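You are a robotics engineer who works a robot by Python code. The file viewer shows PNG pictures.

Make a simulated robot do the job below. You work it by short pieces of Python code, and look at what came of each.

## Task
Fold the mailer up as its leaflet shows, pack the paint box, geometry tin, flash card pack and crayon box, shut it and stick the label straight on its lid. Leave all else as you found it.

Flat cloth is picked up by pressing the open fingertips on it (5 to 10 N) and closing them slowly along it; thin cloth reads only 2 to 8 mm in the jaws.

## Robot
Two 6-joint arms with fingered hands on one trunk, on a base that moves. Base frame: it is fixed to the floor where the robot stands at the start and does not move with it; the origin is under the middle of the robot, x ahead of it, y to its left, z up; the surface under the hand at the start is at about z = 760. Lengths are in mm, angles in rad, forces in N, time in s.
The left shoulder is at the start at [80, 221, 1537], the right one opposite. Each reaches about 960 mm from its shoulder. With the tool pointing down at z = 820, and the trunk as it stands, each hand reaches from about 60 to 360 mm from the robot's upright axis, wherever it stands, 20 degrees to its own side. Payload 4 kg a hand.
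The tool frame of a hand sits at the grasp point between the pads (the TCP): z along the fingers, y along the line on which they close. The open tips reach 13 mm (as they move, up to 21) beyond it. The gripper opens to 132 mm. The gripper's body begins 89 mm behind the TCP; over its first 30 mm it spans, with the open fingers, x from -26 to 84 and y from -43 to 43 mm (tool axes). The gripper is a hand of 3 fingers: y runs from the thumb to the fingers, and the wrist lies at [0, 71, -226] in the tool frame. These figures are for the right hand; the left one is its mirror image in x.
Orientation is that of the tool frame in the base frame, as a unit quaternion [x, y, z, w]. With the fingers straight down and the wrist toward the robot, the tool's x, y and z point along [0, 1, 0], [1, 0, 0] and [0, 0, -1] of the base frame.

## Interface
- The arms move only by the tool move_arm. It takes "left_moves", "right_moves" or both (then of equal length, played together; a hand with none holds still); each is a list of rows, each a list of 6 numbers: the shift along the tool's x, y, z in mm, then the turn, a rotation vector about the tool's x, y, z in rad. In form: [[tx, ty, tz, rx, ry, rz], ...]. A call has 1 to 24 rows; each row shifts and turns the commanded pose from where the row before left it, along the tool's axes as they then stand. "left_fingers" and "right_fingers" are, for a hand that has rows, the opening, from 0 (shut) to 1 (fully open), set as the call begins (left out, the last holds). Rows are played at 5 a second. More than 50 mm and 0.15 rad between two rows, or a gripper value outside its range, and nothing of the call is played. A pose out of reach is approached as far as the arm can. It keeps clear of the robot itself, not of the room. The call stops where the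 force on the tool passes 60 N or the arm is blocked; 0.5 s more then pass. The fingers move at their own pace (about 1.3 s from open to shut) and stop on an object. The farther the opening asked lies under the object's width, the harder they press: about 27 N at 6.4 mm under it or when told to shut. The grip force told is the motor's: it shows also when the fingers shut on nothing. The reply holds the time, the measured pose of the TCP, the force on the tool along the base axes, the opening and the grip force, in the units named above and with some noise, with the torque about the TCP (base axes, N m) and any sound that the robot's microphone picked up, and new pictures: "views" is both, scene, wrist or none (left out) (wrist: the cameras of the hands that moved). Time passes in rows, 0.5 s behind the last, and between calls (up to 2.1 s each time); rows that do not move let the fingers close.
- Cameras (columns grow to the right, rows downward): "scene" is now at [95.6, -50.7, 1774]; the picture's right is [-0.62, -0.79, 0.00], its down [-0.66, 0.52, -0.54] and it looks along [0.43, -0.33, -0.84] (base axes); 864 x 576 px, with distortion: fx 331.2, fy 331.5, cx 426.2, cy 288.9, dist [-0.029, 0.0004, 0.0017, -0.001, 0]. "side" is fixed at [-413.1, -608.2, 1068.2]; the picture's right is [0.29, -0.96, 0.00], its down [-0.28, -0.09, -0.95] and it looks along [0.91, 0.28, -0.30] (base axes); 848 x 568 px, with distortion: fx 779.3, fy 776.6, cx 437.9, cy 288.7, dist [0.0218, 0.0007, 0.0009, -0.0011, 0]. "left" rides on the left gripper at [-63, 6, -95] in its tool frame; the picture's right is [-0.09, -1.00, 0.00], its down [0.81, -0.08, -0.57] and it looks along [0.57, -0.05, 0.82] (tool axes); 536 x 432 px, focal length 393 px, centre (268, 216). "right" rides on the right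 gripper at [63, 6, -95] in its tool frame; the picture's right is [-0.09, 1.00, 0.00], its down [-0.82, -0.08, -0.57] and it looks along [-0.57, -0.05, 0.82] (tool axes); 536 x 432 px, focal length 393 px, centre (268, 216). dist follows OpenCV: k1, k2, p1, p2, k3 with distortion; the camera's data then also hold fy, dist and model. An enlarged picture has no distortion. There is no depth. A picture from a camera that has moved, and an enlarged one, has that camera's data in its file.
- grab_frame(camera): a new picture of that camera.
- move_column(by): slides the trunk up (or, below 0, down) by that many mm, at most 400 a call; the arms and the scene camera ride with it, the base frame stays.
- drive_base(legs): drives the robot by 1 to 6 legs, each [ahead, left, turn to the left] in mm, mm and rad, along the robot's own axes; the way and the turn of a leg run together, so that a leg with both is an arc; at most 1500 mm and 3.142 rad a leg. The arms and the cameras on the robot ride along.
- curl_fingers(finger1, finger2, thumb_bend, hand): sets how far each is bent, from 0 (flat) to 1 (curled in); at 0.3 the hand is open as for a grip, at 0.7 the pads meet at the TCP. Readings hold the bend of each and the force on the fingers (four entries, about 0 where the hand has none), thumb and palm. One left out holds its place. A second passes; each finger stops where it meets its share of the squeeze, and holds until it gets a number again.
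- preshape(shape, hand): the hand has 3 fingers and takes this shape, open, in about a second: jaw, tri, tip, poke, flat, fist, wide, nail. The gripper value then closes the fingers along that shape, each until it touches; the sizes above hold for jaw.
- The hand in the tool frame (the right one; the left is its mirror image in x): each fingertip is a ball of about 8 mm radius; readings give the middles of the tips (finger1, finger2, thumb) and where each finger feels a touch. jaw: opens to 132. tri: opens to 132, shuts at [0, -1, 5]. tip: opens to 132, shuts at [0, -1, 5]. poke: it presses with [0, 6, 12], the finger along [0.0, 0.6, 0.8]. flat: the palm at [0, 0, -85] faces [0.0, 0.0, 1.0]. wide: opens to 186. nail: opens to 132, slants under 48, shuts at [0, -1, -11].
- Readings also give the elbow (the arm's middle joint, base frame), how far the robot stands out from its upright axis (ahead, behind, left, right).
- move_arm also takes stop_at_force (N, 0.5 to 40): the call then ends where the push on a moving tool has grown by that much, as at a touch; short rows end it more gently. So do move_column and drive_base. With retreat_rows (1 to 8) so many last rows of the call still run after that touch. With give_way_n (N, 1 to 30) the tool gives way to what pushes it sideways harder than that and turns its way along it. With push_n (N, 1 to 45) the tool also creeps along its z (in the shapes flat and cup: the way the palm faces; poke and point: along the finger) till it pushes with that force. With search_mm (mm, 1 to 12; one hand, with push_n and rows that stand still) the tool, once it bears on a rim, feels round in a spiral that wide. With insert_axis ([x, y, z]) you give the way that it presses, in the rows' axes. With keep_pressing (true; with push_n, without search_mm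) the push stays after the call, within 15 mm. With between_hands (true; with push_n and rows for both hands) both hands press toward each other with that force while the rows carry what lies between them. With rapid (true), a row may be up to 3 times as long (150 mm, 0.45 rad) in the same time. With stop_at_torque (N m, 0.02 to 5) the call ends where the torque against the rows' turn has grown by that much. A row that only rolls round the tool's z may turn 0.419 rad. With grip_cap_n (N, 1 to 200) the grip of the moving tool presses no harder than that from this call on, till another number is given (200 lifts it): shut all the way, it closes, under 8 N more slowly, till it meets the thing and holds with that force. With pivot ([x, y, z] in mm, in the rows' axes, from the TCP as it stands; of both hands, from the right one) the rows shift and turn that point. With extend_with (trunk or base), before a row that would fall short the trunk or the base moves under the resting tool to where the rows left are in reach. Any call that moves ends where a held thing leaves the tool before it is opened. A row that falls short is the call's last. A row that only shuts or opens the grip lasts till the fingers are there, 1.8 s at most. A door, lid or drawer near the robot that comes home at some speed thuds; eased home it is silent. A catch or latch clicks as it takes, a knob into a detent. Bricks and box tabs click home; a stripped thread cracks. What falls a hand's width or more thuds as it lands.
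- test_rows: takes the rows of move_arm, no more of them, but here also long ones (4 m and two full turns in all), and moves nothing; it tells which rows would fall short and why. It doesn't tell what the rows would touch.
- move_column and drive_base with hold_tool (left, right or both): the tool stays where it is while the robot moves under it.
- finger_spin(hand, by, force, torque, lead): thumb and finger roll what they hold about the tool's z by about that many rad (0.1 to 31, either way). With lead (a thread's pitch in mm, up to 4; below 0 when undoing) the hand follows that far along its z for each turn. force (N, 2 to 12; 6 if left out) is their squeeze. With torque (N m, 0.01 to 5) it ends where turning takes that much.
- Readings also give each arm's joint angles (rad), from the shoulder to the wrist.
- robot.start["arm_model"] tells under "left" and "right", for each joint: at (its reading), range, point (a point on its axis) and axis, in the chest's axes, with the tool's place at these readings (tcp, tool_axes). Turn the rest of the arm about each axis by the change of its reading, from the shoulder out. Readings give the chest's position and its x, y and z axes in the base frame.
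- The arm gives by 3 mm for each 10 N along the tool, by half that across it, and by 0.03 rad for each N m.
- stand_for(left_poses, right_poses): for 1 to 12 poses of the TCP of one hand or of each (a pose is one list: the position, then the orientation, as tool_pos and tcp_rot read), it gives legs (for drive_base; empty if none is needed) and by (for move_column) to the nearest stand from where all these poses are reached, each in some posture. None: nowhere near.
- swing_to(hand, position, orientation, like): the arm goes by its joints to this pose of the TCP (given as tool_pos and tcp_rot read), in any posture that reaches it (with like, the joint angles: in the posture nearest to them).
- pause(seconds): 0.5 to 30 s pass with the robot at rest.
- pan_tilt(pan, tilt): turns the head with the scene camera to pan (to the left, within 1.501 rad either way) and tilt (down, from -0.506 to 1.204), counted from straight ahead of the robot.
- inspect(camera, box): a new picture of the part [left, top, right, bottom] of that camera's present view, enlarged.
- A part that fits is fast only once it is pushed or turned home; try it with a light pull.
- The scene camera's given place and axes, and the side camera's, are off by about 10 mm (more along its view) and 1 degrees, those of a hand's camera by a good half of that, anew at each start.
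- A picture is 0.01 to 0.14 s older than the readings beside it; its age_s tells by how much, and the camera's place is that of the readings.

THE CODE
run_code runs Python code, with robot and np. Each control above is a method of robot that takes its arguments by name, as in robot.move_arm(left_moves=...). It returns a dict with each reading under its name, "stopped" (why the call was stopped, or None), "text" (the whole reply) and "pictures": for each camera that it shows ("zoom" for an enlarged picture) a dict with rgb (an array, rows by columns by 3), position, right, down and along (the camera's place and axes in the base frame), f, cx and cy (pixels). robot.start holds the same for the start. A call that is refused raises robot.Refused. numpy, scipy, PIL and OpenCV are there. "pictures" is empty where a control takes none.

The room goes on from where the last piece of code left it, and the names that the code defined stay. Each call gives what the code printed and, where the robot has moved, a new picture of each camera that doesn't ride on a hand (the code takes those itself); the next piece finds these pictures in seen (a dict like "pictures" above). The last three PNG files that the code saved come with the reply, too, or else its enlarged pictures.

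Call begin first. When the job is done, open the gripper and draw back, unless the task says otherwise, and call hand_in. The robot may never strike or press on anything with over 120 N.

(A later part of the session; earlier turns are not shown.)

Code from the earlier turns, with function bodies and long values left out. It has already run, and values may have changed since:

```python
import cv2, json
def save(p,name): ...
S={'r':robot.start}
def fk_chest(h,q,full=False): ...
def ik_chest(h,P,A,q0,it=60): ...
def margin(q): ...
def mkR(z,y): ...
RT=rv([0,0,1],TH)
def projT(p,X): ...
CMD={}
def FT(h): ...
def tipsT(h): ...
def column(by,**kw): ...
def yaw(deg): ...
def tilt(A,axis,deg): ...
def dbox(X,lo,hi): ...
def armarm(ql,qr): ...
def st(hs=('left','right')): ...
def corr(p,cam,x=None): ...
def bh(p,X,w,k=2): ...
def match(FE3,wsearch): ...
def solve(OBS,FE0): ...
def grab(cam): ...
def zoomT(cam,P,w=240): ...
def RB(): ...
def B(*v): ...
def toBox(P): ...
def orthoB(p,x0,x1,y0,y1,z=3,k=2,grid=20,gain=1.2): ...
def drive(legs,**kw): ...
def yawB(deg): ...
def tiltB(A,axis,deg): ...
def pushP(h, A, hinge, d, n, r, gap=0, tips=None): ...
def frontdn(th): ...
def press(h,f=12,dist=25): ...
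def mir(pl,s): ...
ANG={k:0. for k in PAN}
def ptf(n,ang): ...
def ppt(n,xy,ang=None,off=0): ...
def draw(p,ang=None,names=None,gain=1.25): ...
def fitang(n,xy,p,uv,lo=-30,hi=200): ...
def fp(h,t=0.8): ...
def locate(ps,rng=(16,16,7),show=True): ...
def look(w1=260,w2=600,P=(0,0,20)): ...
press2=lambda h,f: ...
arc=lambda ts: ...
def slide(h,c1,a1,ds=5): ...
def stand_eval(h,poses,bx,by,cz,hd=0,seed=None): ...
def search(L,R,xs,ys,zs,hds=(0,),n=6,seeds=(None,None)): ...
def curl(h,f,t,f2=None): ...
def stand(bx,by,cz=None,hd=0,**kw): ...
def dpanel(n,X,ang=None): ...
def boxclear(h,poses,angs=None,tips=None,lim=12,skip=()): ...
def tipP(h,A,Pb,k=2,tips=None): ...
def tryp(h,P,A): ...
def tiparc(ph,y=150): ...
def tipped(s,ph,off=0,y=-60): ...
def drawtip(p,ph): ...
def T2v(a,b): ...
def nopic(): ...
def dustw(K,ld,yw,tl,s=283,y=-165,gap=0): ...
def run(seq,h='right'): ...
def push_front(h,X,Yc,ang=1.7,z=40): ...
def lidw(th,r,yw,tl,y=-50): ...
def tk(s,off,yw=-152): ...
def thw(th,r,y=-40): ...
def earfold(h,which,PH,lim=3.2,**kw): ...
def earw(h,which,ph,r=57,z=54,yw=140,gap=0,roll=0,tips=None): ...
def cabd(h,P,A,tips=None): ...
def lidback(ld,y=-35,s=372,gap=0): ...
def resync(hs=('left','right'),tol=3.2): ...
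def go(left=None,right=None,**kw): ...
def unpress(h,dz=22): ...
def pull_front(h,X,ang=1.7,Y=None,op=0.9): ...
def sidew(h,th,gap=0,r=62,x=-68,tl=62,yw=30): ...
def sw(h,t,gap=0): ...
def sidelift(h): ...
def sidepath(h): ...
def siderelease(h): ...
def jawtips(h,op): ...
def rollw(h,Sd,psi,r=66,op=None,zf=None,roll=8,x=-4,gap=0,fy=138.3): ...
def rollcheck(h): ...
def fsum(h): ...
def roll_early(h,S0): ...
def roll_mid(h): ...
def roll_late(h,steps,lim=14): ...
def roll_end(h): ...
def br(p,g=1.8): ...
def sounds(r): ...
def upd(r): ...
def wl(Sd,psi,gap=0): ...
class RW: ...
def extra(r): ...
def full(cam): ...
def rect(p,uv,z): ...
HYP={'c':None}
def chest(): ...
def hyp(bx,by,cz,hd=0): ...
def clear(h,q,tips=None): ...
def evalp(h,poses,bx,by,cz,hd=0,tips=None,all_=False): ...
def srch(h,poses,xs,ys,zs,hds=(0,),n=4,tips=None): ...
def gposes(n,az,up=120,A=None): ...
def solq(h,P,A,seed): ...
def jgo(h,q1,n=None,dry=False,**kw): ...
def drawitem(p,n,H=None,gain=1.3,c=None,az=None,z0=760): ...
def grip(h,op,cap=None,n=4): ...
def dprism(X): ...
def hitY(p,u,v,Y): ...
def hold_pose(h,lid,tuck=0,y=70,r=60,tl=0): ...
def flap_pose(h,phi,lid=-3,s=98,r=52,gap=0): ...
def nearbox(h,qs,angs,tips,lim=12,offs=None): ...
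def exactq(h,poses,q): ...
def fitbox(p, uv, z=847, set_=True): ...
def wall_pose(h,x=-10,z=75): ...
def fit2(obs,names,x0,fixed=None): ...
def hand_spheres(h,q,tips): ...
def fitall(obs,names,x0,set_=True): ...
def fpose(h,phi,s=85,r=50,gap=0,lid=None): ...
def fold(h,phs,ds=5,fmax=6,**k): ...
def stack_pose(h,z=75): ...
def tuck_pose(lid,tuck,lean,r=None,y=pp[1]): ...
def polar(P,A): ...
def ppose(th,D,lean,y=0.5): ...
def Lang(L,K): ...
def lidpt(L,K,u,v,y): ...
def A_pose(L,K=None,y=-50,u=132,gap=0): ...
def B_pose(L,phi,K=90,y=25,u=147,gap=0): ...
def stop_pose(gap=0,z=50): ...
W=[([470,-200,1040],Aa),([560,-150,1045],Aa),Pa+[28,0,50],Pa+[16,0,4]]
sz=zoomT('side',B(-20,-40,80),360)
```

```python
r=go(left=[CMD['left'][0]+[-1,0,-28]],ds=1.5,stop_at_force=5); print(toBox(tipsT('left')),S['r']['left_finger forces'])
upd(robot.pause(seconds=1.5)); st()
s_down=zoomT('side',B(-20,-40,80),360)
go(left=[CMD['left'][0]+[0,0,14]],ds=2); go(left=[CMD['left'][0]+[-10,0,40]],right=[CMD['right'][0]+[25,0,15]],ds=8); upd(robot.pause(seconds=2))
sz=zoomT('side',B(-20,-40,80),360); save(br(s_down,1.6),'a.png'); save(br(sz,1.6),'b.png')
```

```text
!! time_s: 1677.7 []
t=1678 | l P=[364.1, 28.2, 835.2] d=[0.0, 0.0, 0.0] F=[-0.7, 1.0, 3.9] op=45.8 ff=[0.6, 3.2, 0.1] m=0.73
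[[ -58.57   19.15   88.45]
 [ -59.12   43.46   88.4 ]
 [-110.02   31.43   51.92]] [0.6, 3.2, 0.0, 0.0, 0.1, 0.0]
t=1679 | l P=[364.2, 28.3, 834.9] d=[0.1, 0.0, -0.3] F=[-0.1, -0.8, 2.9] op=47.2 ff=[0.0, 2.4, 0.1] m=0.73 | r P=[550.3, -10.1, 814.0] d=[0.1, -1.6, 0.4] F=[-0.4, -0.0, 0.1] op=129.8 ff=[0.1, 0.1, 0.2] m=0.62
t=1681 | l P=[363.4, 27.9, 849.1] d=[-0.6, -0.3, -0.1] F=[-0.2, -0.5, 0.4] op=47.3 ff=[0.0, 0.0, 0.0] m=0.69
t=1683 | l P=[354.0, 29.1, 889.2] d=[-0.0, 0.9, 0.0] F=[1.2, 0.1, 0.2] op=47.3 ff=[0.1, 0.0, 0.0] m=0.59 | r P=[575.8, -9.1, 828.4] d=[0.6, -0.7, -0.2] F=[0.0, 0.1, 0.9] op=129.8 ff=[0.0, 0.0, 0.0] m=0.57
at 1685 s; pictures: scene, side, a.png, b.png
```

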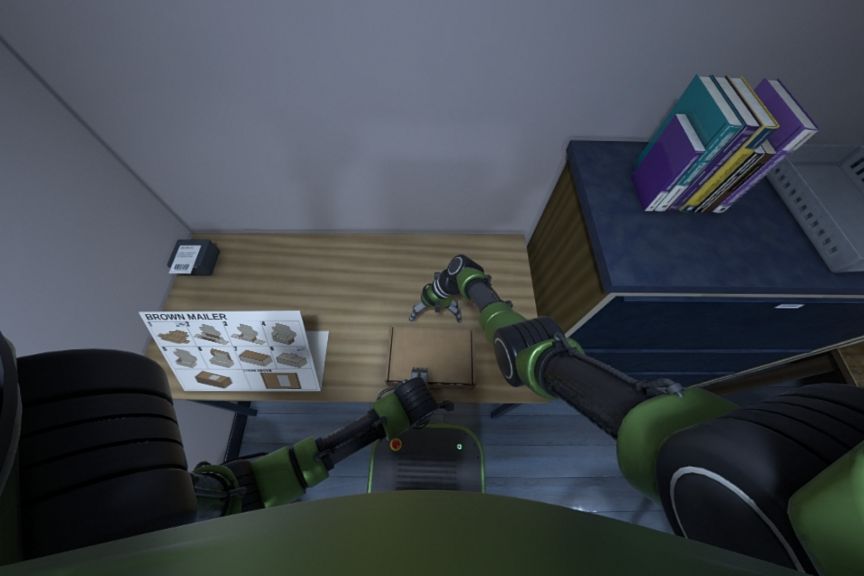

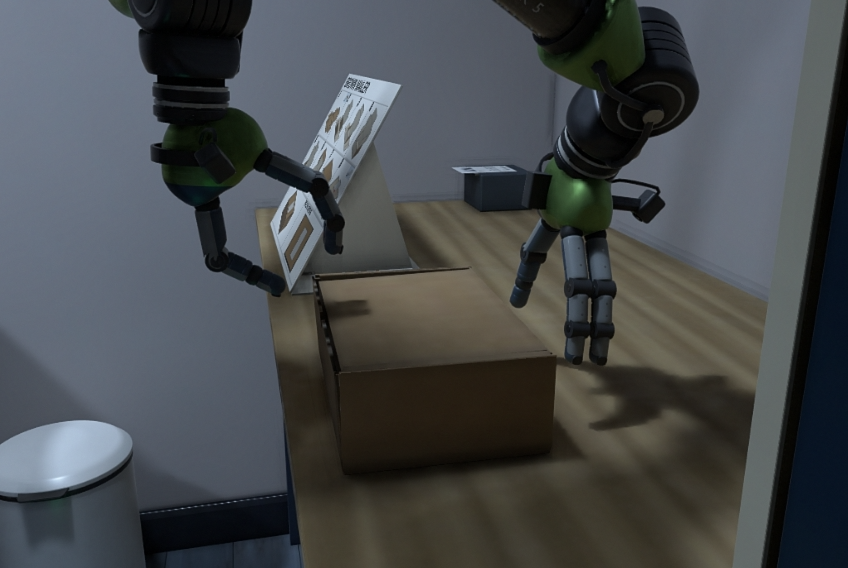

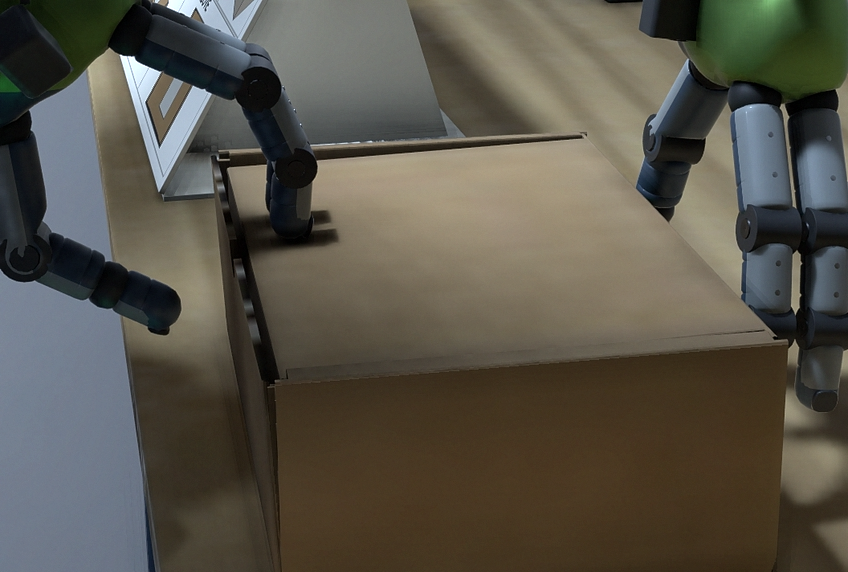

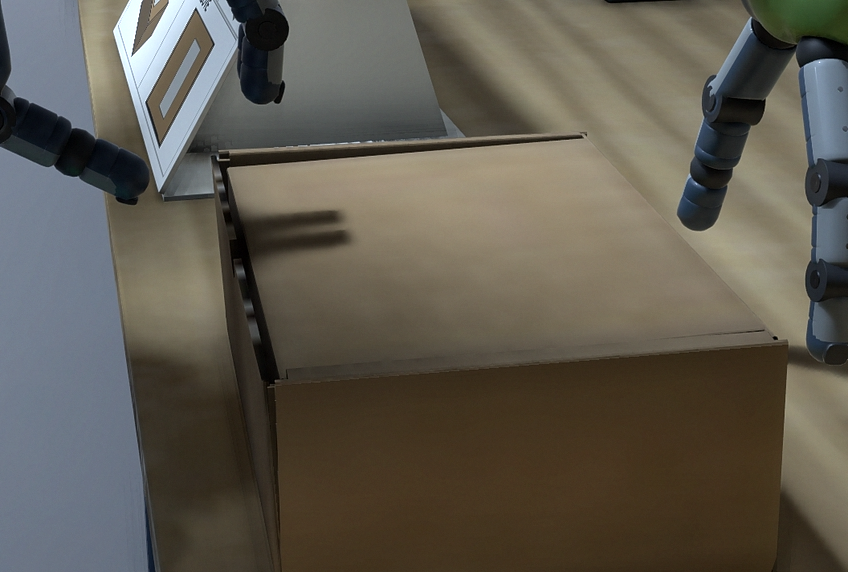

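```python
go(right=[([590,-40,960],yaw(-90)),([470,-180,1050],tilt(yaw(-100),[0,1,0],-10))],left=[([370,90,980],tiltB(yawB(10),[0,1,0],-40)),([440,200,1080],tilt(yaw(30),[0,1,0],-45))],ds=25)
ANG.update(K=90,lid=92,tuck=88)
sc=zoomT('scene',B(0,0,85),144); save(br(sc,1.3),'a.png')
def lab_pose(az,pitch,P):
    a=np.radians(az); p=np.radians(pitch); z=np.array([np.cos(a)*np.cos(p),np.sin(a)*np.cos(p),-np.sin(p)]); A=mkR(z,[0,0,1]); return np.array(P,float)-A@[0,0,4],A
tp=jawtips('left',0.25)
for az,pi in ((2,25),(15,25),(30,25),(15,35)):
    P,A=lab_pose(az,pi,[710,858,839]); print(az,pi); srch('left',[(P,A),(P-A[:,2]*35,A),(P+[-10,-10,60],A)],(240,290),(255,330),(1500,1579),(0,),2,tp)
```

```text
t=1688 | l P=[440.3, 198.3, 1080.8] d=[0.3, -1.7, 0.8] F=[0.9, -0.3, 1.1] op=47.3 ff=[0.0, 0.0, 0.1] m=0.18 | r P=[470.1, -179.9, 1050.3] d=[0.1, 0.1, 0.3] F=[0.3, -0.7, 0.7] op=129.8 ff=[0.0, 0.0, 0.1] m=0.38
2 25
  score -6 base(240,255) cz 1579 hd 0.00  m 0.16 cl -6 el 227 [1.06, 0.49, 0.0, 0.31, -2.52, 0.66, 1.64]
  score -16 base(290,255) cz 1579 hd 0.00  m 0.57 cl -16 el 203 [1.17, 0.32, 0.0, 0.6, 0.55, -0.81, -1.5]
15 25
  score -39 base(240,330) cz 1579 hd 0.00  m 0.56 cl -39 el 127 [0.88, 0.06, 0.0, 0.97, 0.38, -0.71, -0.87]
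  score -42 base(240,255) cz 1579 hd 0.00  m 0.08 cl -42 el 191 [1.0, 0.28, 0.0, 0.67, -2.67, 0.68, 2.07]
30 25
  score -30 base(290,255) cz 1579 hd 0.00  m 0.52 cl -30 el 135 [1.01, 0.09, 0.0, 0.94, 0.32, -0.67, -0.71]
  score -34 base(240,255) cz 1579 hd 0.00  m 0.46 cl -34 el 163 [0.9, 0.18, 0.0, 0.81, 0.27, -0.61, -0.57]
15 35
  score -2 base(290,255) cz 1579 hd 0.00  m 0.76 cl -2 el 174 [1.06, 0.18, 0.0, 0.92, 0.23, -0.93, -0.92]
  score -4 base(240,255) cz 1579 hd 0.00  m 0.72 cl -4 el 202 [0.95, 0.28, 0.0, 0.78, 0.21, -0.87, -0.81]
at 1688 s; pictures: scene, side, a.png
```

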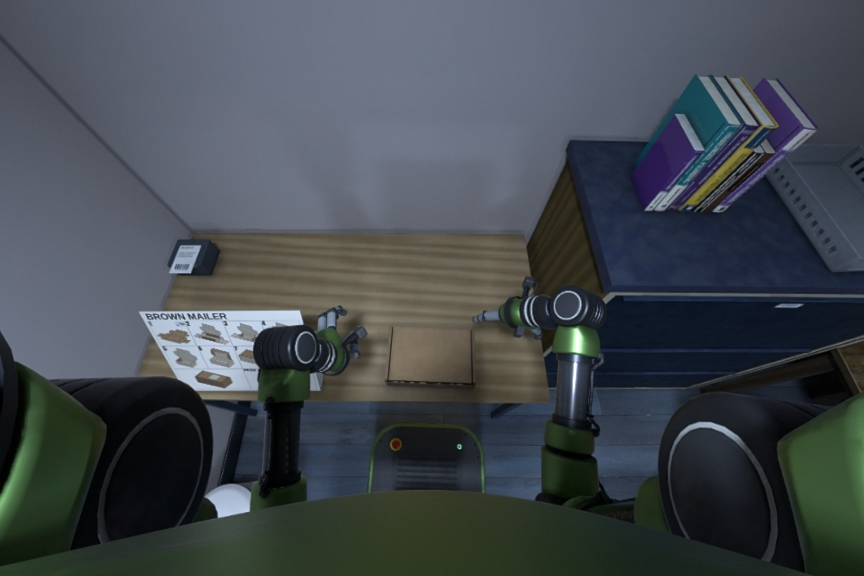

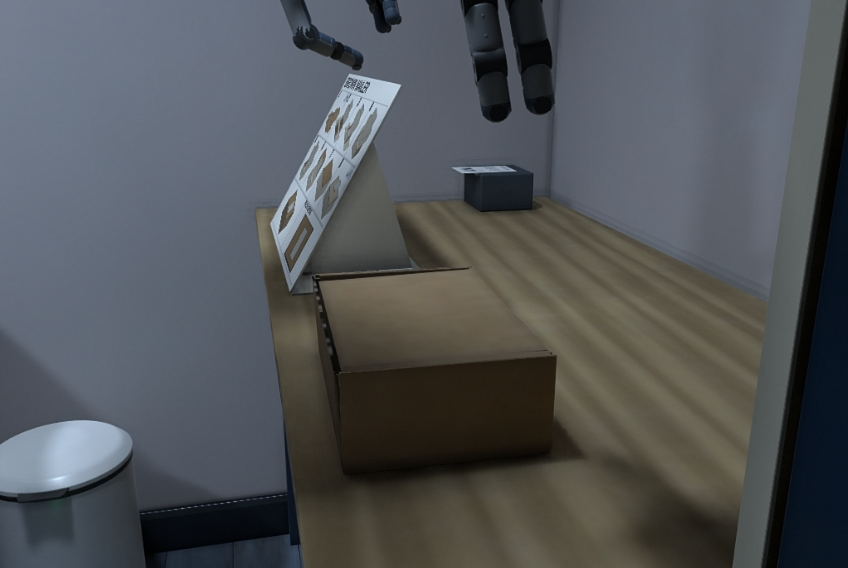

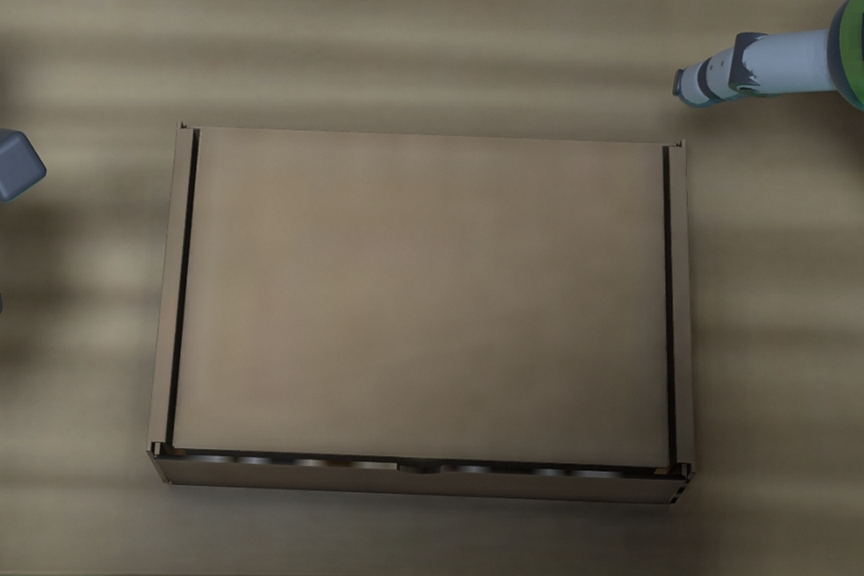

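```python
def dprism(X):
    X=X.copy(); X[:,0]+=0.047*(X[:,1]-335)      # de-skew: top edge at X=494.6
    V=np.array([[338,760],[495,1028],[530,760.]]); Q=X[:,[0,2]]; ds=[]; ins=np.ones(len(X),bool)
    for i in range(3):
        a,b=V[i],V[(i+1)%3]; e=b-a; t=np.clip((Q-a)@e/(e@e),0,1); ds.append(np.linalg.norm(Q-a-t[:,None]*e,axis=1)); ins&=(e[0]*(Q-a)[:,1]-e[1]*(Q-a)[:,0])<0
    d2=np.where(ins,0,np.min(ds,0)); dy=np.maximum(np.maximum(333-X[:,1],X[:,1]-764),0)
    dsup=np.minimum(np.maximum(np.abs(X[:,1]-424)-8,0),np.maximum(np.abs(X[:,1]-675)-8,0))
    return np.minimum(np.hypot(np.minimum(ds[0],ds[2]),dy),np.hypot(d2,dsup))
def evalq(h,poses,b,seed,tips):
    hyp(*b)
    try:
        c,C=chest(); q=np.array(seed,float); m=9; cl={}; el=999
        for P,A in poses:
            q,e=ik_chest(h,C.T@(RT@P-c),C.T@RT@A,q)
            if e>2e-3: return None
            m=min(m,margin(q),abs(q[5])-0.15); cc=clear(h,q,tips)
            for k in cc: cl[k]=min(cl.get(k,999),cc[k])
            pts=fk_chest(h,q,True)[2]; d=np.maximum(np.abs(pts[2:4,:2]-[-90,0])-[130,110],0); el=min(el,np.linalg.norm(d,axis=1).min())
        return m,cl,el,q
    finally: HYP['c']=None
res=[]
for az in (-3,3,10,20,35,50,60,70):
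  for pi in (25,35,42):
    yl=np.interp(az,[10,50],[866,842]); P,A=lab_pose(az,pi,[710,yl,839]); hz=np.r_[A[:2,2],0]/np.linalg.norm(A[:2,2]); ps=[(P-hz*28+[0,0,5],A),(P,A)]; best=None
    for b in [(x,y,z,0) for x in (170,210,250,290) for y in (200,255) for z in (1500,1540,1579)]:
        e=evalq('left',ps,b,[1,0.3,0,0.8,0.3,-0.8,-0.9],tp)
        if e and e[0]>0.12:
            s=min(e[1]['leaf'],e[1]['wall'])
            if best is None or s>best[0]: best=(s,b,e)
    if best: print(az,pi,'cl %.0f'%best[0],best[1],'m %.2f'%best[2][0],{k:round(v) for k,v in best[2][1].items() if k!='cab'},best[2][3])
    else: print(az,pi,None)
```

```text
-3 25 cl 7 (290, 255, 1579, 0) m 0.28 {'leaf': 7, 'wall': 8, 'table': 82} [ 1.19  0.49  0.    0.32  0.62 -0.76 -1.69]
-3 35 cl 10 (250, 200, 1540, 0) m 0.31 {'leaf': 19, 'wall': 10, 'table': 101} [ 1.1   0.62  0.    0.34  0.31 -0.88 -1.34]
-3 42 cl 12 (290, 200, 1500, 0) m 0.69 {'leaf': 12, 'wall': 12, 'table': 113} [ 1.13  0.39  0.    0.94  0.13 -1.27 -1.22]
3 25 cl -8 (250, 255, 1579, 0) m 0.29 {'leaf': -8, 'wall': 29, 'table': 82} [ 1.09  0.48  0.    0.32  0.62 -0.67 -1.5 ]
3 35 cl 16 (210, 255, 1579, 0) m 0.14 {'leaf': 16, 'wall': 28, 'table': 101} [ 0.96  0.62  0.    0.17  0.33 -0.66 -1.16]
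3 42 cl 27 (210, 255, 1579, 0) m 0.32 {'leaf': 35, 'wall': 27, 'table': 113} [ 0.92  0.56  0.    0.36  0.14 -0.83 -0.95]
10 25 cl -20 (250, 255, 1579, 0) m 0.53 {'leaf': -20, 'wall': 45, 'table': 82} [ 1.06  0.34  0.    0.57  0.53 -0.7  -1.26]
10 35 cl 15 (290, 200, 1579, 0) m 0.39 {'leaf': 15, 'wall': 43, 'table': 101} [ 1.14  0.49  0.    0.42  0.3  -0.79 -1.17]
10 42 cl 36 (290, 200, 1579, 0) m 0.46 {'leaf': 36, 'wall': 41, 'table': 113} [ 1.1   0.49  0.    0.5   0.14 -0.91 -1.01]
20 25 cl -21 (290, 200, 1579, 0) m 0.51 {'leaf': -21, 'wall': 62, 'table': 82} [ 1.15  0.36  0.    0.55  0.52 -0.66 -1.17]
20 35 cl 11 (290, 200, 1579, 0) m 0.65 {'leaf': 11, 'wall': 61, 'table': 101} [ 1.1   0.34  0.    0.68  0.23 -0.84 -0.89]
20 42 cl 33 (290, 200, 1579, 0) m 0.66 {'leaf': 33, 'wall': 60, 'table': 113} [ 1.06  0.37  0.    0.7   0.11 -0.96 -0.77]
35 25 cl -15 (290, 200, 1579, 0) m 0.46 {'leaf': -15, 'wall': 69, 'table': 82} [ 1.04  0.2   0.    0.79  0.31 -0.61 -0.65]
35 35 cl 15 (290, 200, 1579, 0) m 0.70 {'leaf': 15, 'wall': 67, 'table': 101} [ 1.01  0.23  0.    0.86  0.13 -0.85 -0.48]
35 42 cl 36 (290, 200, 1579, 0) m 0.82 {'leaf': 36, 'wall': 66, 'table': 113} [ 0.99  0.27  0.    0.85  0.06 -0.99 -0.41]
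50 25 cl 1 (290, 200, 1579, 0) m 0.43 {'leaf': 1, 'wall': 78, 'table': 82} [ 0.91  0.14  0.    0.88  0.02 -0.58 -0.05]
50 35 cl 27 (210, 200, 1579, 0) m 0.56 {'leaf': 27, 'wall': 76, 'table': 101} [ 0.76  0.39  0.    0.6  -0.05 -0.73  0.14]
50 42 cl 44 (210, 200, 1579, 0) m 0.52 {'leaf': 44, 'wall': 74, 'table': 113} [ 0.77  0.45  0.    0.56 -0.02 -0.87  0.12]
60 25 cl 15 (210, 200, 1579, 0) m 0.32 {'leaf': 15, 'wall': 79, 'table': 82} [ 0.68  0.42  0.    0.44 -0.34 -0.47  0.64]
60 35 cl 37 (210, 200, 1579, 0) m 0.51 {'leaf': 37, 'wall': 76, 'table': 101} [ 0.71  0.43  0.    0.54 -0.13 -0.73  0.43]
60 42 cl 54 (210, 200, 1579, 0) m 0.47 {'leaf': 54, 'wall': 74, 'table': 113} [ 0.72  0.49  0.    0.5  -0.06 -0.86  0.36]
70 25 cl 31 (250, 200, 1579, 0) m 0.44 {'leaf': 31, 'wall': 80, 'table': 82} [ 0.67  0.31  0.    0.62 -0.41 -0.59  0.85]
70 35 cl 55 (210, 200, 1579, 0) m 0.34 {'leaf': 55, 'wall': 76, 'table': 101} [ 0.66  0.52  0.    0.38 -0.22 -0.69  0.73]
70 42 cl 70 (210, 200, 1579, 0) m 0.31 {'leaf': 70, 'wall': 74, 'table': 113} [ 0.68  0.57  0.    0.34 -0.1  -0.8   0.61]
at 1688 s; pictures: none, as the robot has not moved
```

```python
go(left=[lab_pose(30,50,[500,200,1130])],right=[([480,-170,1130],tilt(yaw(-105),[0,1,0],-25))],left_fingers=0.25,right_fingers=0.0)
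column(float(1579-S['r']['chest position'][2])) if S['r']['chest position'][2]<1572 else None
drive([[0,120,0],[120,0,0],[75,92,0]]); upd(robot.pan_tilt(pan=0.6,tilt=1.0)); st()
PL=np.array([710,866,839.])
def LP(d,az=8,pi=41): return lab_pose(az,pi,PL+np.array(d,float))
W=[lab_pose(40,55,[760,650,1080]),LP([20,-40,150],20,50),LP([-5,-5,70],10,45),LP([-22,0,25],8,43)]
go(left=W+[LP([-22,0,0],8,42),LP([0,0,0])],dry=True)
```

```text
left min margin -0.13 at row 4/4 [-0.25 -0.19  0.    2.32 -0.   -2.13  0.77] end [-0.25 -0.19  0.    2.32 -0.   -2.13  0.77]
Traceback (most recent call last):
  File "code189", line 1, in <module>
    go(left=[lab_pose(30,50,[500,200,1130])],right=[([480,-170,1130],tilt(yaw(-105),[0,1,0],-25))],left_fingers=0.25,right_fingers=0.0)
    ~~^^^^^^^^^^^^^^^^^^^^^^^^^^^^^^^^^^^^^^^^^^^^^^^^^^^^^^^^^^^^^^^^^^^^^^^^^^^^^^^^^^^^^^^^^^^^^^^^^^^^^^^^^^^^^^^^^^^^^^^^^^^^^^^^^
  File "code76", line 14, in go
    return _go(left=left,right=right,**kw)
  File "code21", line 44, in go
    if bad: raise RuntimeError(bad)
            ^^^^^^^^^^^^^^^^^^^^^^^
RuntimeError: out of reach
at 1688 s; pictures: none, as the robot has not moved
```

```python
go(left=[lab_pose(25,33,[540,210,1130])],right=[([480,-170,1130],tilt(yaw(-105),[0,1,0],-25))],left_fingers=0.25,right_fingers=0.0)
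print(S['r']['chest position'],S['r']['trunk travel left (down, up)'])
drive([[0,120,0],[120,0,0],[75,92,0]]); upd(robot.pan_tilt(pan=0.6,tilt=1.0)); st()
PL=np.array([710,866,839.])
def LP(d,az=8,pi=41): return lab_pose(az,pi,PL+np.array(d,float))
W=[lab_pose(35,38,[770,680,1080]),LP([20,-40,150],20,42),LP([-5,-5,70],10,42),LP([-22,0,25],8,42)]
go(left=W+[LP([-22,0,0],8,42),LP([0,0,0])],dry=True)
```

```text
t=1690 | l P=[535.9, 207.8, 1131.4] d=[-1.0, -0.8, -0.8] F=[1.0, -0.8, 0.0] op=32.1 ff=[0.0, 0.0, 0.0] m=0.22 | r P=[480.2, -172.5, 1129.4] d=[0.2, -2.5, -0.6] F=[0.5, -0.6, -0.2] op=83.2 ff=[0.1, 0.0, 0.0] m=0.15
[35.0, -67.3, 1576.3] [-828.0, 12.0]
base [264.7 210.2] 0.005
t=1696 | l P=[730.3, 421.6, 1131.6] d=[0.9, 0.8, -1.4] F=[-0.5, 0.5, 0.5] op=32.1 ff=[0.1, 0.0, 0.1] m=0.22 | r P=[675.4, 42.7, 1130.9] d=[1.6, 0.8, -0.6] F=[0.2, 0.6, 0.1] op=0.1 ff=[0.0, 0.0, 0.0] m=0.15
left min margin 0.24 at row 1/23 [-0.21 -0.28  0.    2.28 -0.18 -1.77  0.61] end [ 1.04  0.5   0.    0.49  0.16 -0.9  -1.  ]
left clearance {'leaf': 37, 'cab': 685, 'wall': 37, 'table': 112}
arm-arm 243
every row is in reach
at 1696 s; pictures: scene, side
```

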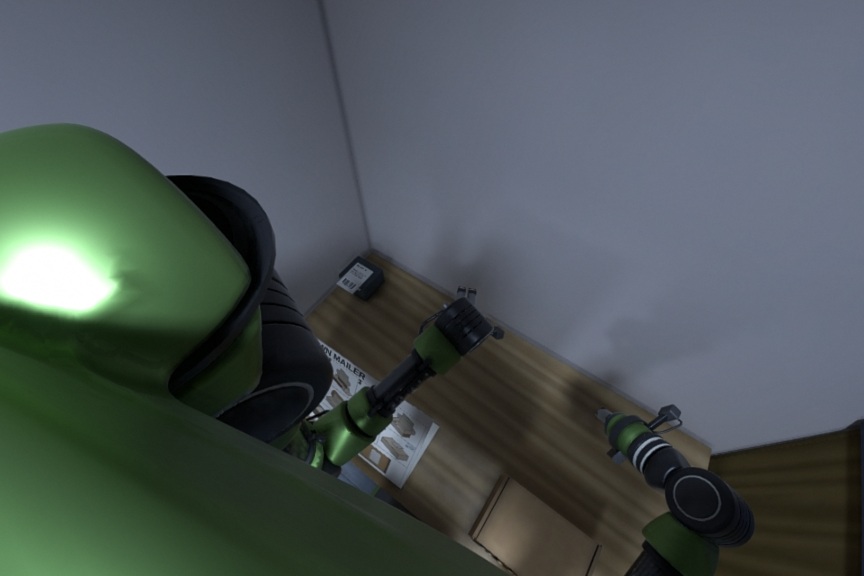

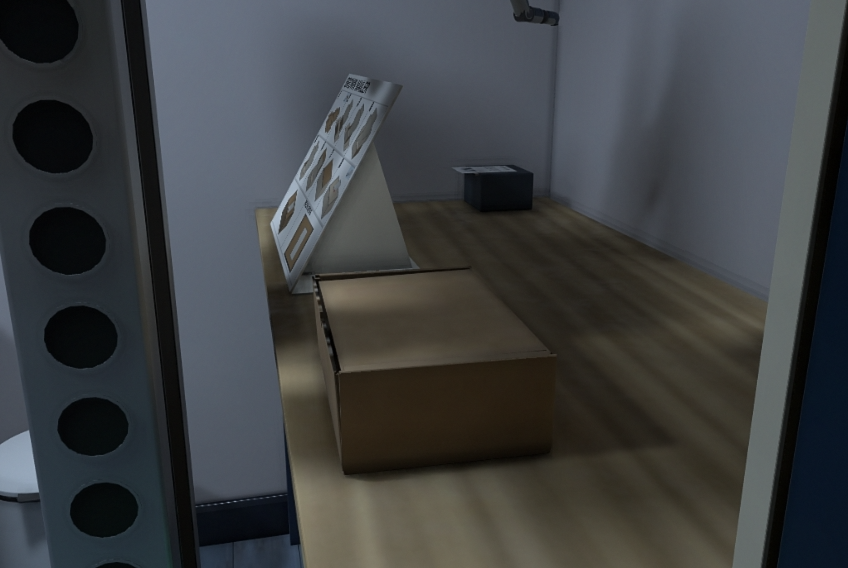

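```python
go(left=W[:2],ds=24); upd(robot.pause(seconds=0.6)); w0=grab('left')
go(left=W[2:3],ds=14); upd(robot.pause(seconds=0.6)); w1=grab('left')
LABC=np.array([[808.1,903.4,838.5],[810.6,827.6,838.5],[697.8,824.3,838.5],[694.5,899.9,838.5]])
def marks(p,X,g=1.3,k=1.6):
    im=cv2.resize(br(p,g),None,fx=k,fy=k,interpolation=cv2.INTER_CUBIC)
    for u in projT(p,np.array(X)):
        if abs(u).max()<3000: cv2.drawMarker(im,tuple(np.round((u+0.5)*k-0.5).astype(int)),(255,0,0),cv2.MARKER_CROSS,9,1)
    return im
sd=zoomT('side',[700,860,870],142)
save(marks(w0,LABC),'a.png'); save(marks(w1,LABC),'b.png'); save(marks(sd,np.vstack([LABC,tipsT('left')]),1.5,1),'c.png')
```

```text
t=1700 | l P=[728.8, 828.4, 991.8] d=[1.6, 3.4, 0.1] F=[-0.0, -0.1, -0.1] op=32.3 ff=[0.0, 0.0, 0.1] m=0.49
[resync left 3.3 mm 0.002]
t=1704 | l P=[701.8, 860.3, 911.0] d=[-0.3, -0.2, -0.7] F=[0.3, -0.4, 0.3] op=32.3 ff=[0.0, 0.0, 0.1] m=0.74
at 1705 s; pictures: scene, side, a.png, b.png, c.png
```

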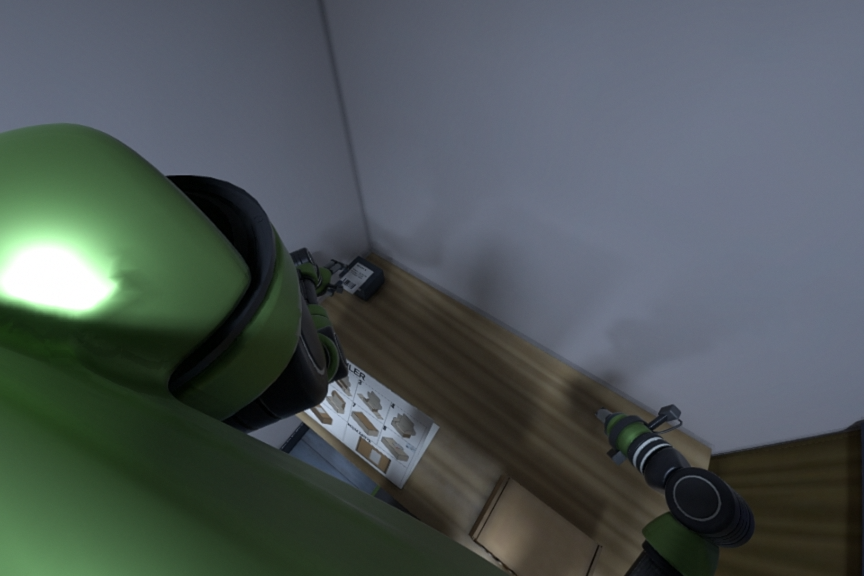

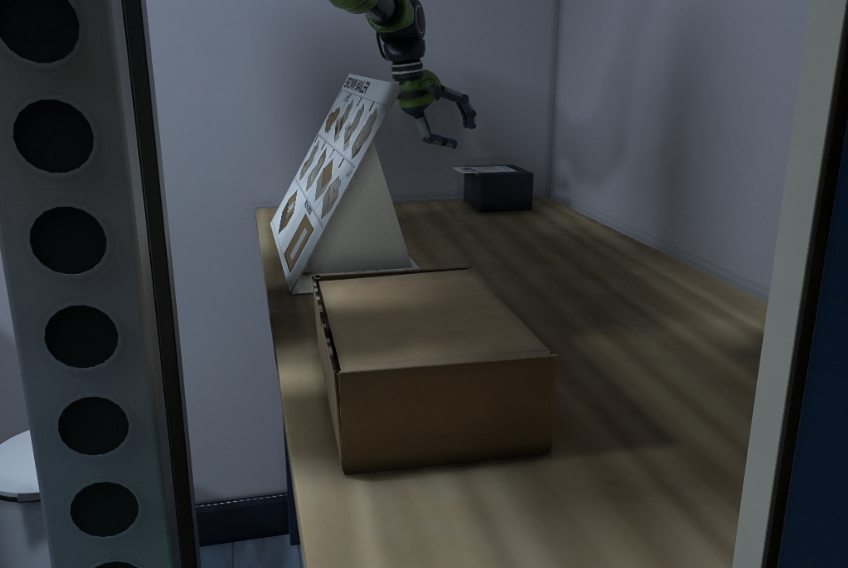

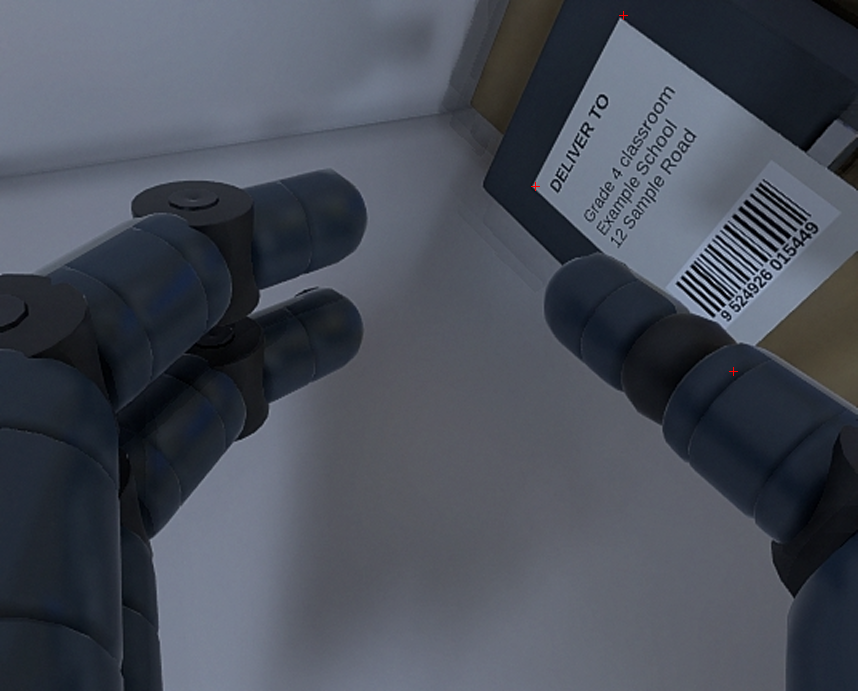

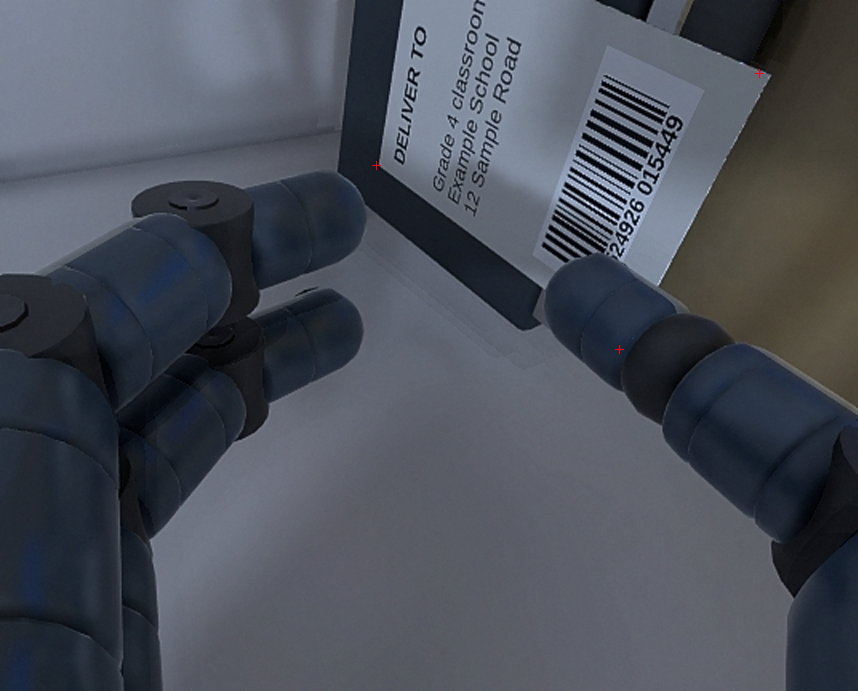

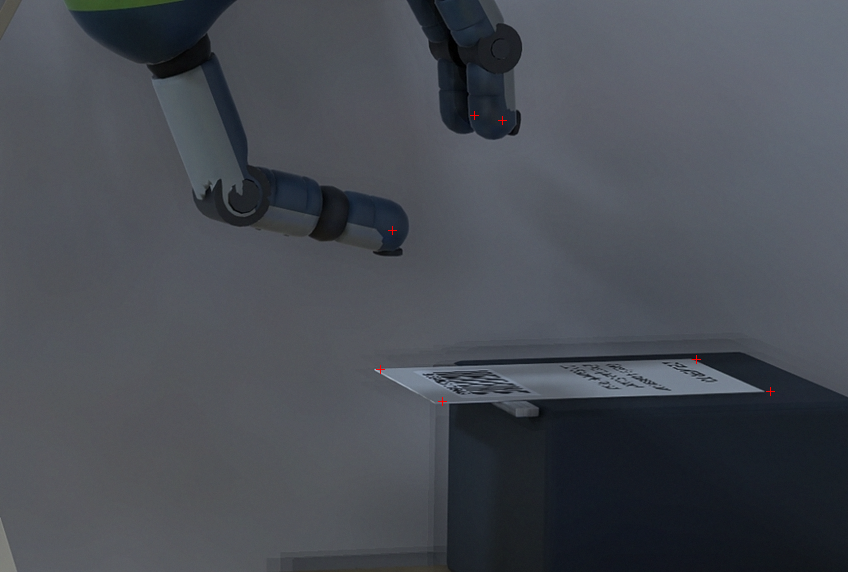

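```python
PL=np.array([711.5,864,838.5])
r=go(left=[LP([-23,0,30],6,42),LP([-23,0,0],6,41)],ds=6,stop_at_force=2.5); assert not r['stopped']
print(clear('left',np.array(S['r']['left_joint angles'])))
r=go(left=[LP([0,0,0],6,41)],ds=3,stop_at_force=2.0); upd(robot.pause(seconds=0.6)); print(tipsT('left'))
sd=zoomT('side',[700,860,860],142); w1=grab('left')
save(marks(w1,LABC),'b.png'); save(marks(sd,np.vstack([LABC,tipsT('left')]),1.5,1),'c.png')
```

```text
t=1708 | l P=[686.0, 860.9, 839.4] d=[0.5, -2.8, -1.7] F=[-0.4, -0.0, 0.4] op=32.3 ff=[0.1, 0.0, 0.0] m=0.57
{'leaf': np.float64(32.172775964042), 'cab': np.float64(838.482573115868), 'wall': np.float64(35.41993566553299), 'table': np.float64(110.21842772290756)}
[resync left 3.3 mm 0.006]
t=1711 | l P=[706.8, 865.1, 842.0] d=[-1.7, 1.4, 0.9] F=[-0.1, 0.5, -0.5] op=32.3 ff=[0.1, 0.0, 0.0] m=0.42
[[727.87 855.77 857.24]
 [725.81 878.88 856.9 ]
 [693.78 863.11 820.91]]
at 1711 s; pictures: scene, side, b.png, c.png
```

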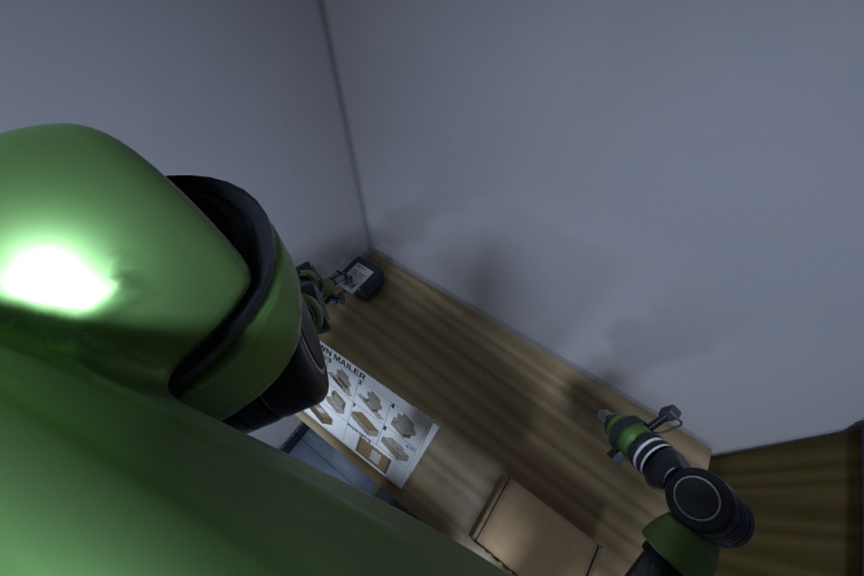

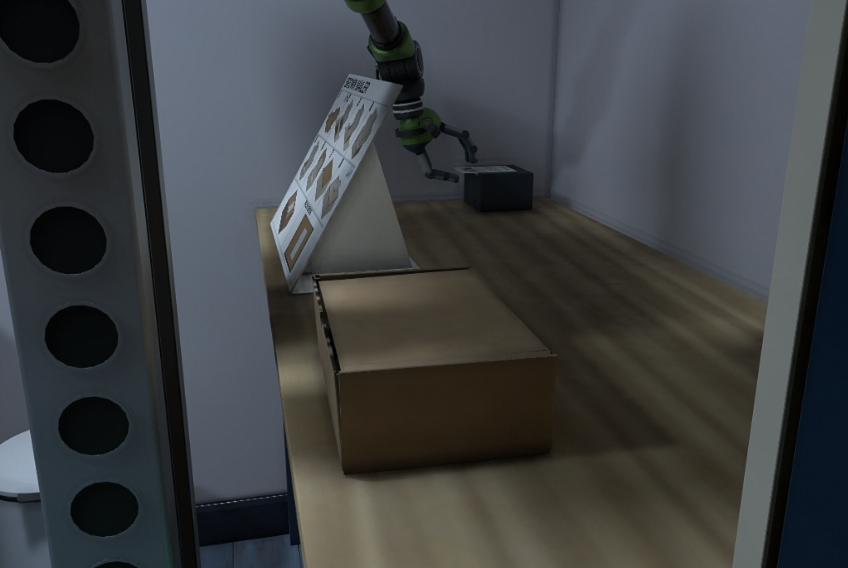

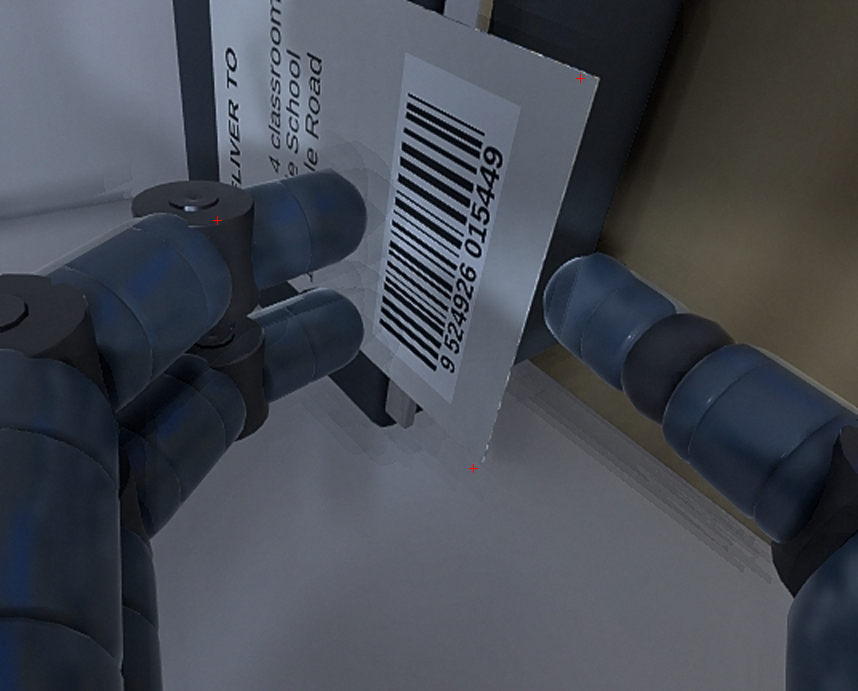

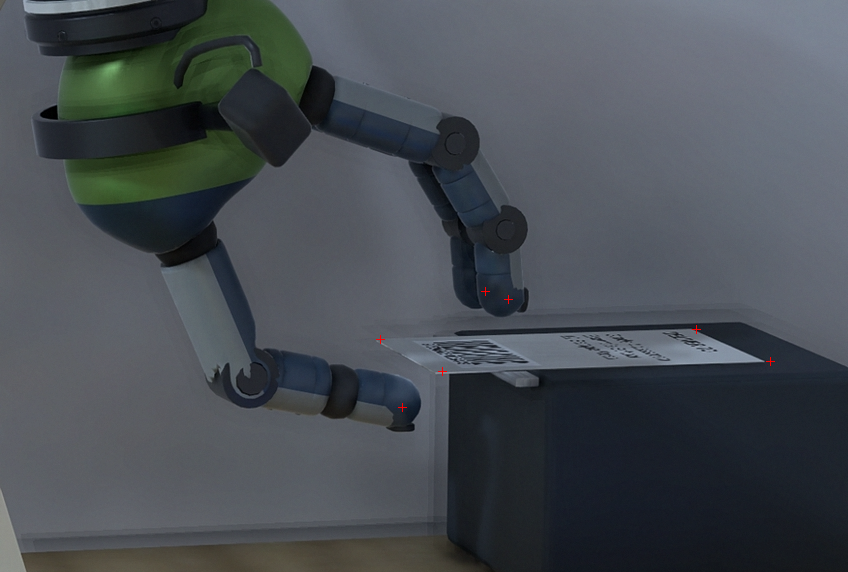

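```python
go(left=[CMD['left'][0]+[2.5,0,-1]],quiet=True)
grip('left',0.12,7,3); print(tipsT('left'))
grip('left',0.0,7,6); print(tipsT('left'))
sd=zoomT('side',[720,860,860],142); w1=grab('left')
save(marks(w1,LABC),'b.png'); save(marks(sd,np.vstack([LABC,tipsT('left')]),1.5,1),'c.png')
```

```text
t=1714 | l P=[710.4, 865.0, 841.2] d=[-0.5, 1.3, 1.1] F=[-0.1, -0.8, 0.7] op=16.8 ff=[0.0, 0.0, 0.0] m=0.38
  grip 0.1 [0.0, 0.0, 0.0, 0.1, 0.0, 0.0] tips [[-11.4, 17.1, 6.0], [11.9, 14.8, 6.2], [0.4, -16.9, 4.1]]
[[727.28 855.35 850.26]
 [723.49 878.37 848.27]
 [702.5  864.47 825.74]]
t=1715 | l P=[709.7, 864.7, 842.0] d=[-1.3, 1.0, 1.9] F=[0.7, -0.2, 2.7] op=3.2 ff=[5.4, 4.8, 8.2] m=0.39
  grip 6.8 [5.4, 4.8, 0.0, 0.0, 8.2, 0.1] tips [[-11.9, 8.4, 4.5], [12.4, 7.1, 4.9], [0.2, -11.2, 4.3]]
[[719.81 853.84 845.54]
 [716.69 877.93 844.15]
 [705.73 864.42 830.69]]
at 1715 s; pictures: scene, side, b.png, c.png
```

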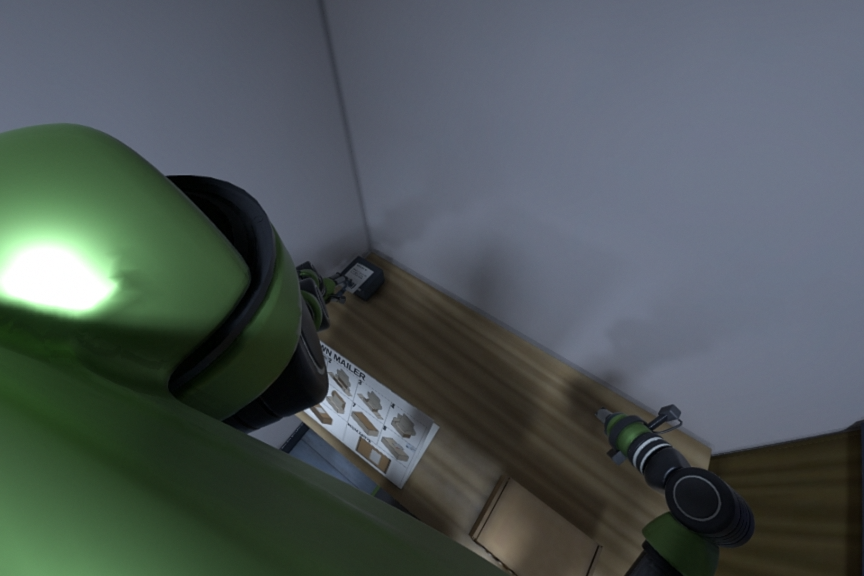

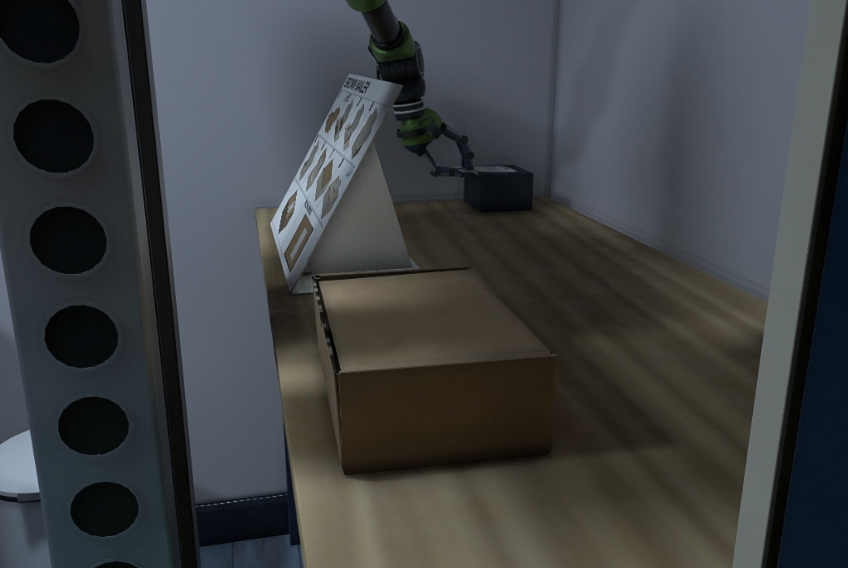

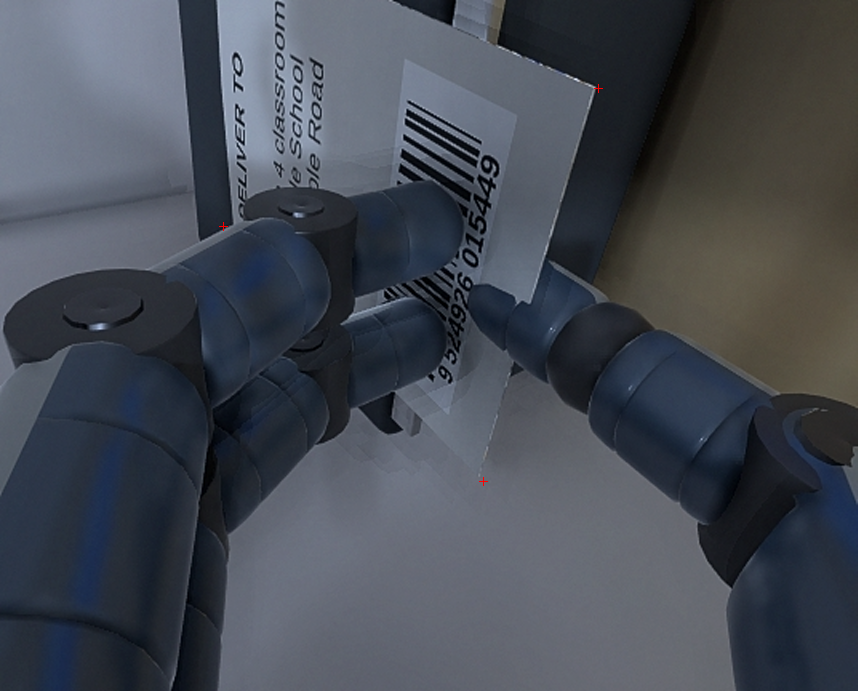

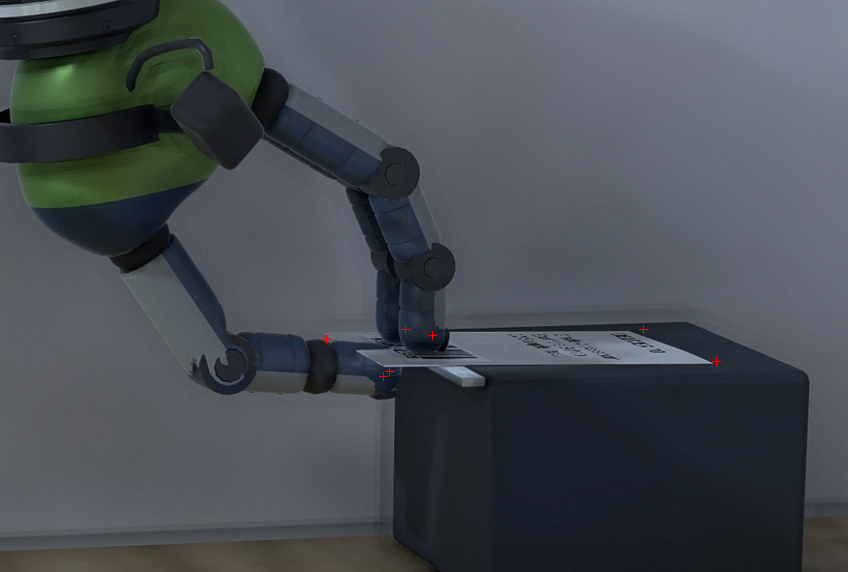

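```python
P0=CMD['left'][0].copy()
for dz in (4,9,16):
    go(left=[P0+[dz*dz/200,0,dz]],ds=1.5,quiet=True); print(dz,FT('left'),S['r']['left_finger forces'],S['r']['left_opening'])
sd=zoomT('side',[740,860,860],142); w1=grab('left')
save(marks(w1,LABC),'b.png'); save(marks(sd,np.vstack([LABC,tipsT('left')]),1.5,1),'c.png')
```

```text
4 [ 0.22 -0.01  0.9 ] [4.5, 3.6, 0.0, 0.0, 6.5, 0.0] 2.7
9 [ 0.09 -0.05  0.7 ] [3.2, 2.8, 0.0, 0.1, 5.2, 0.0] 2.6
16 [0.54 0.16 0.8 ] [2.7, 2.5, 0.0, 0.1, 4.8, 0.1] 2.4
at 1719 s; pictures: scene, side, b.png, c.png
```

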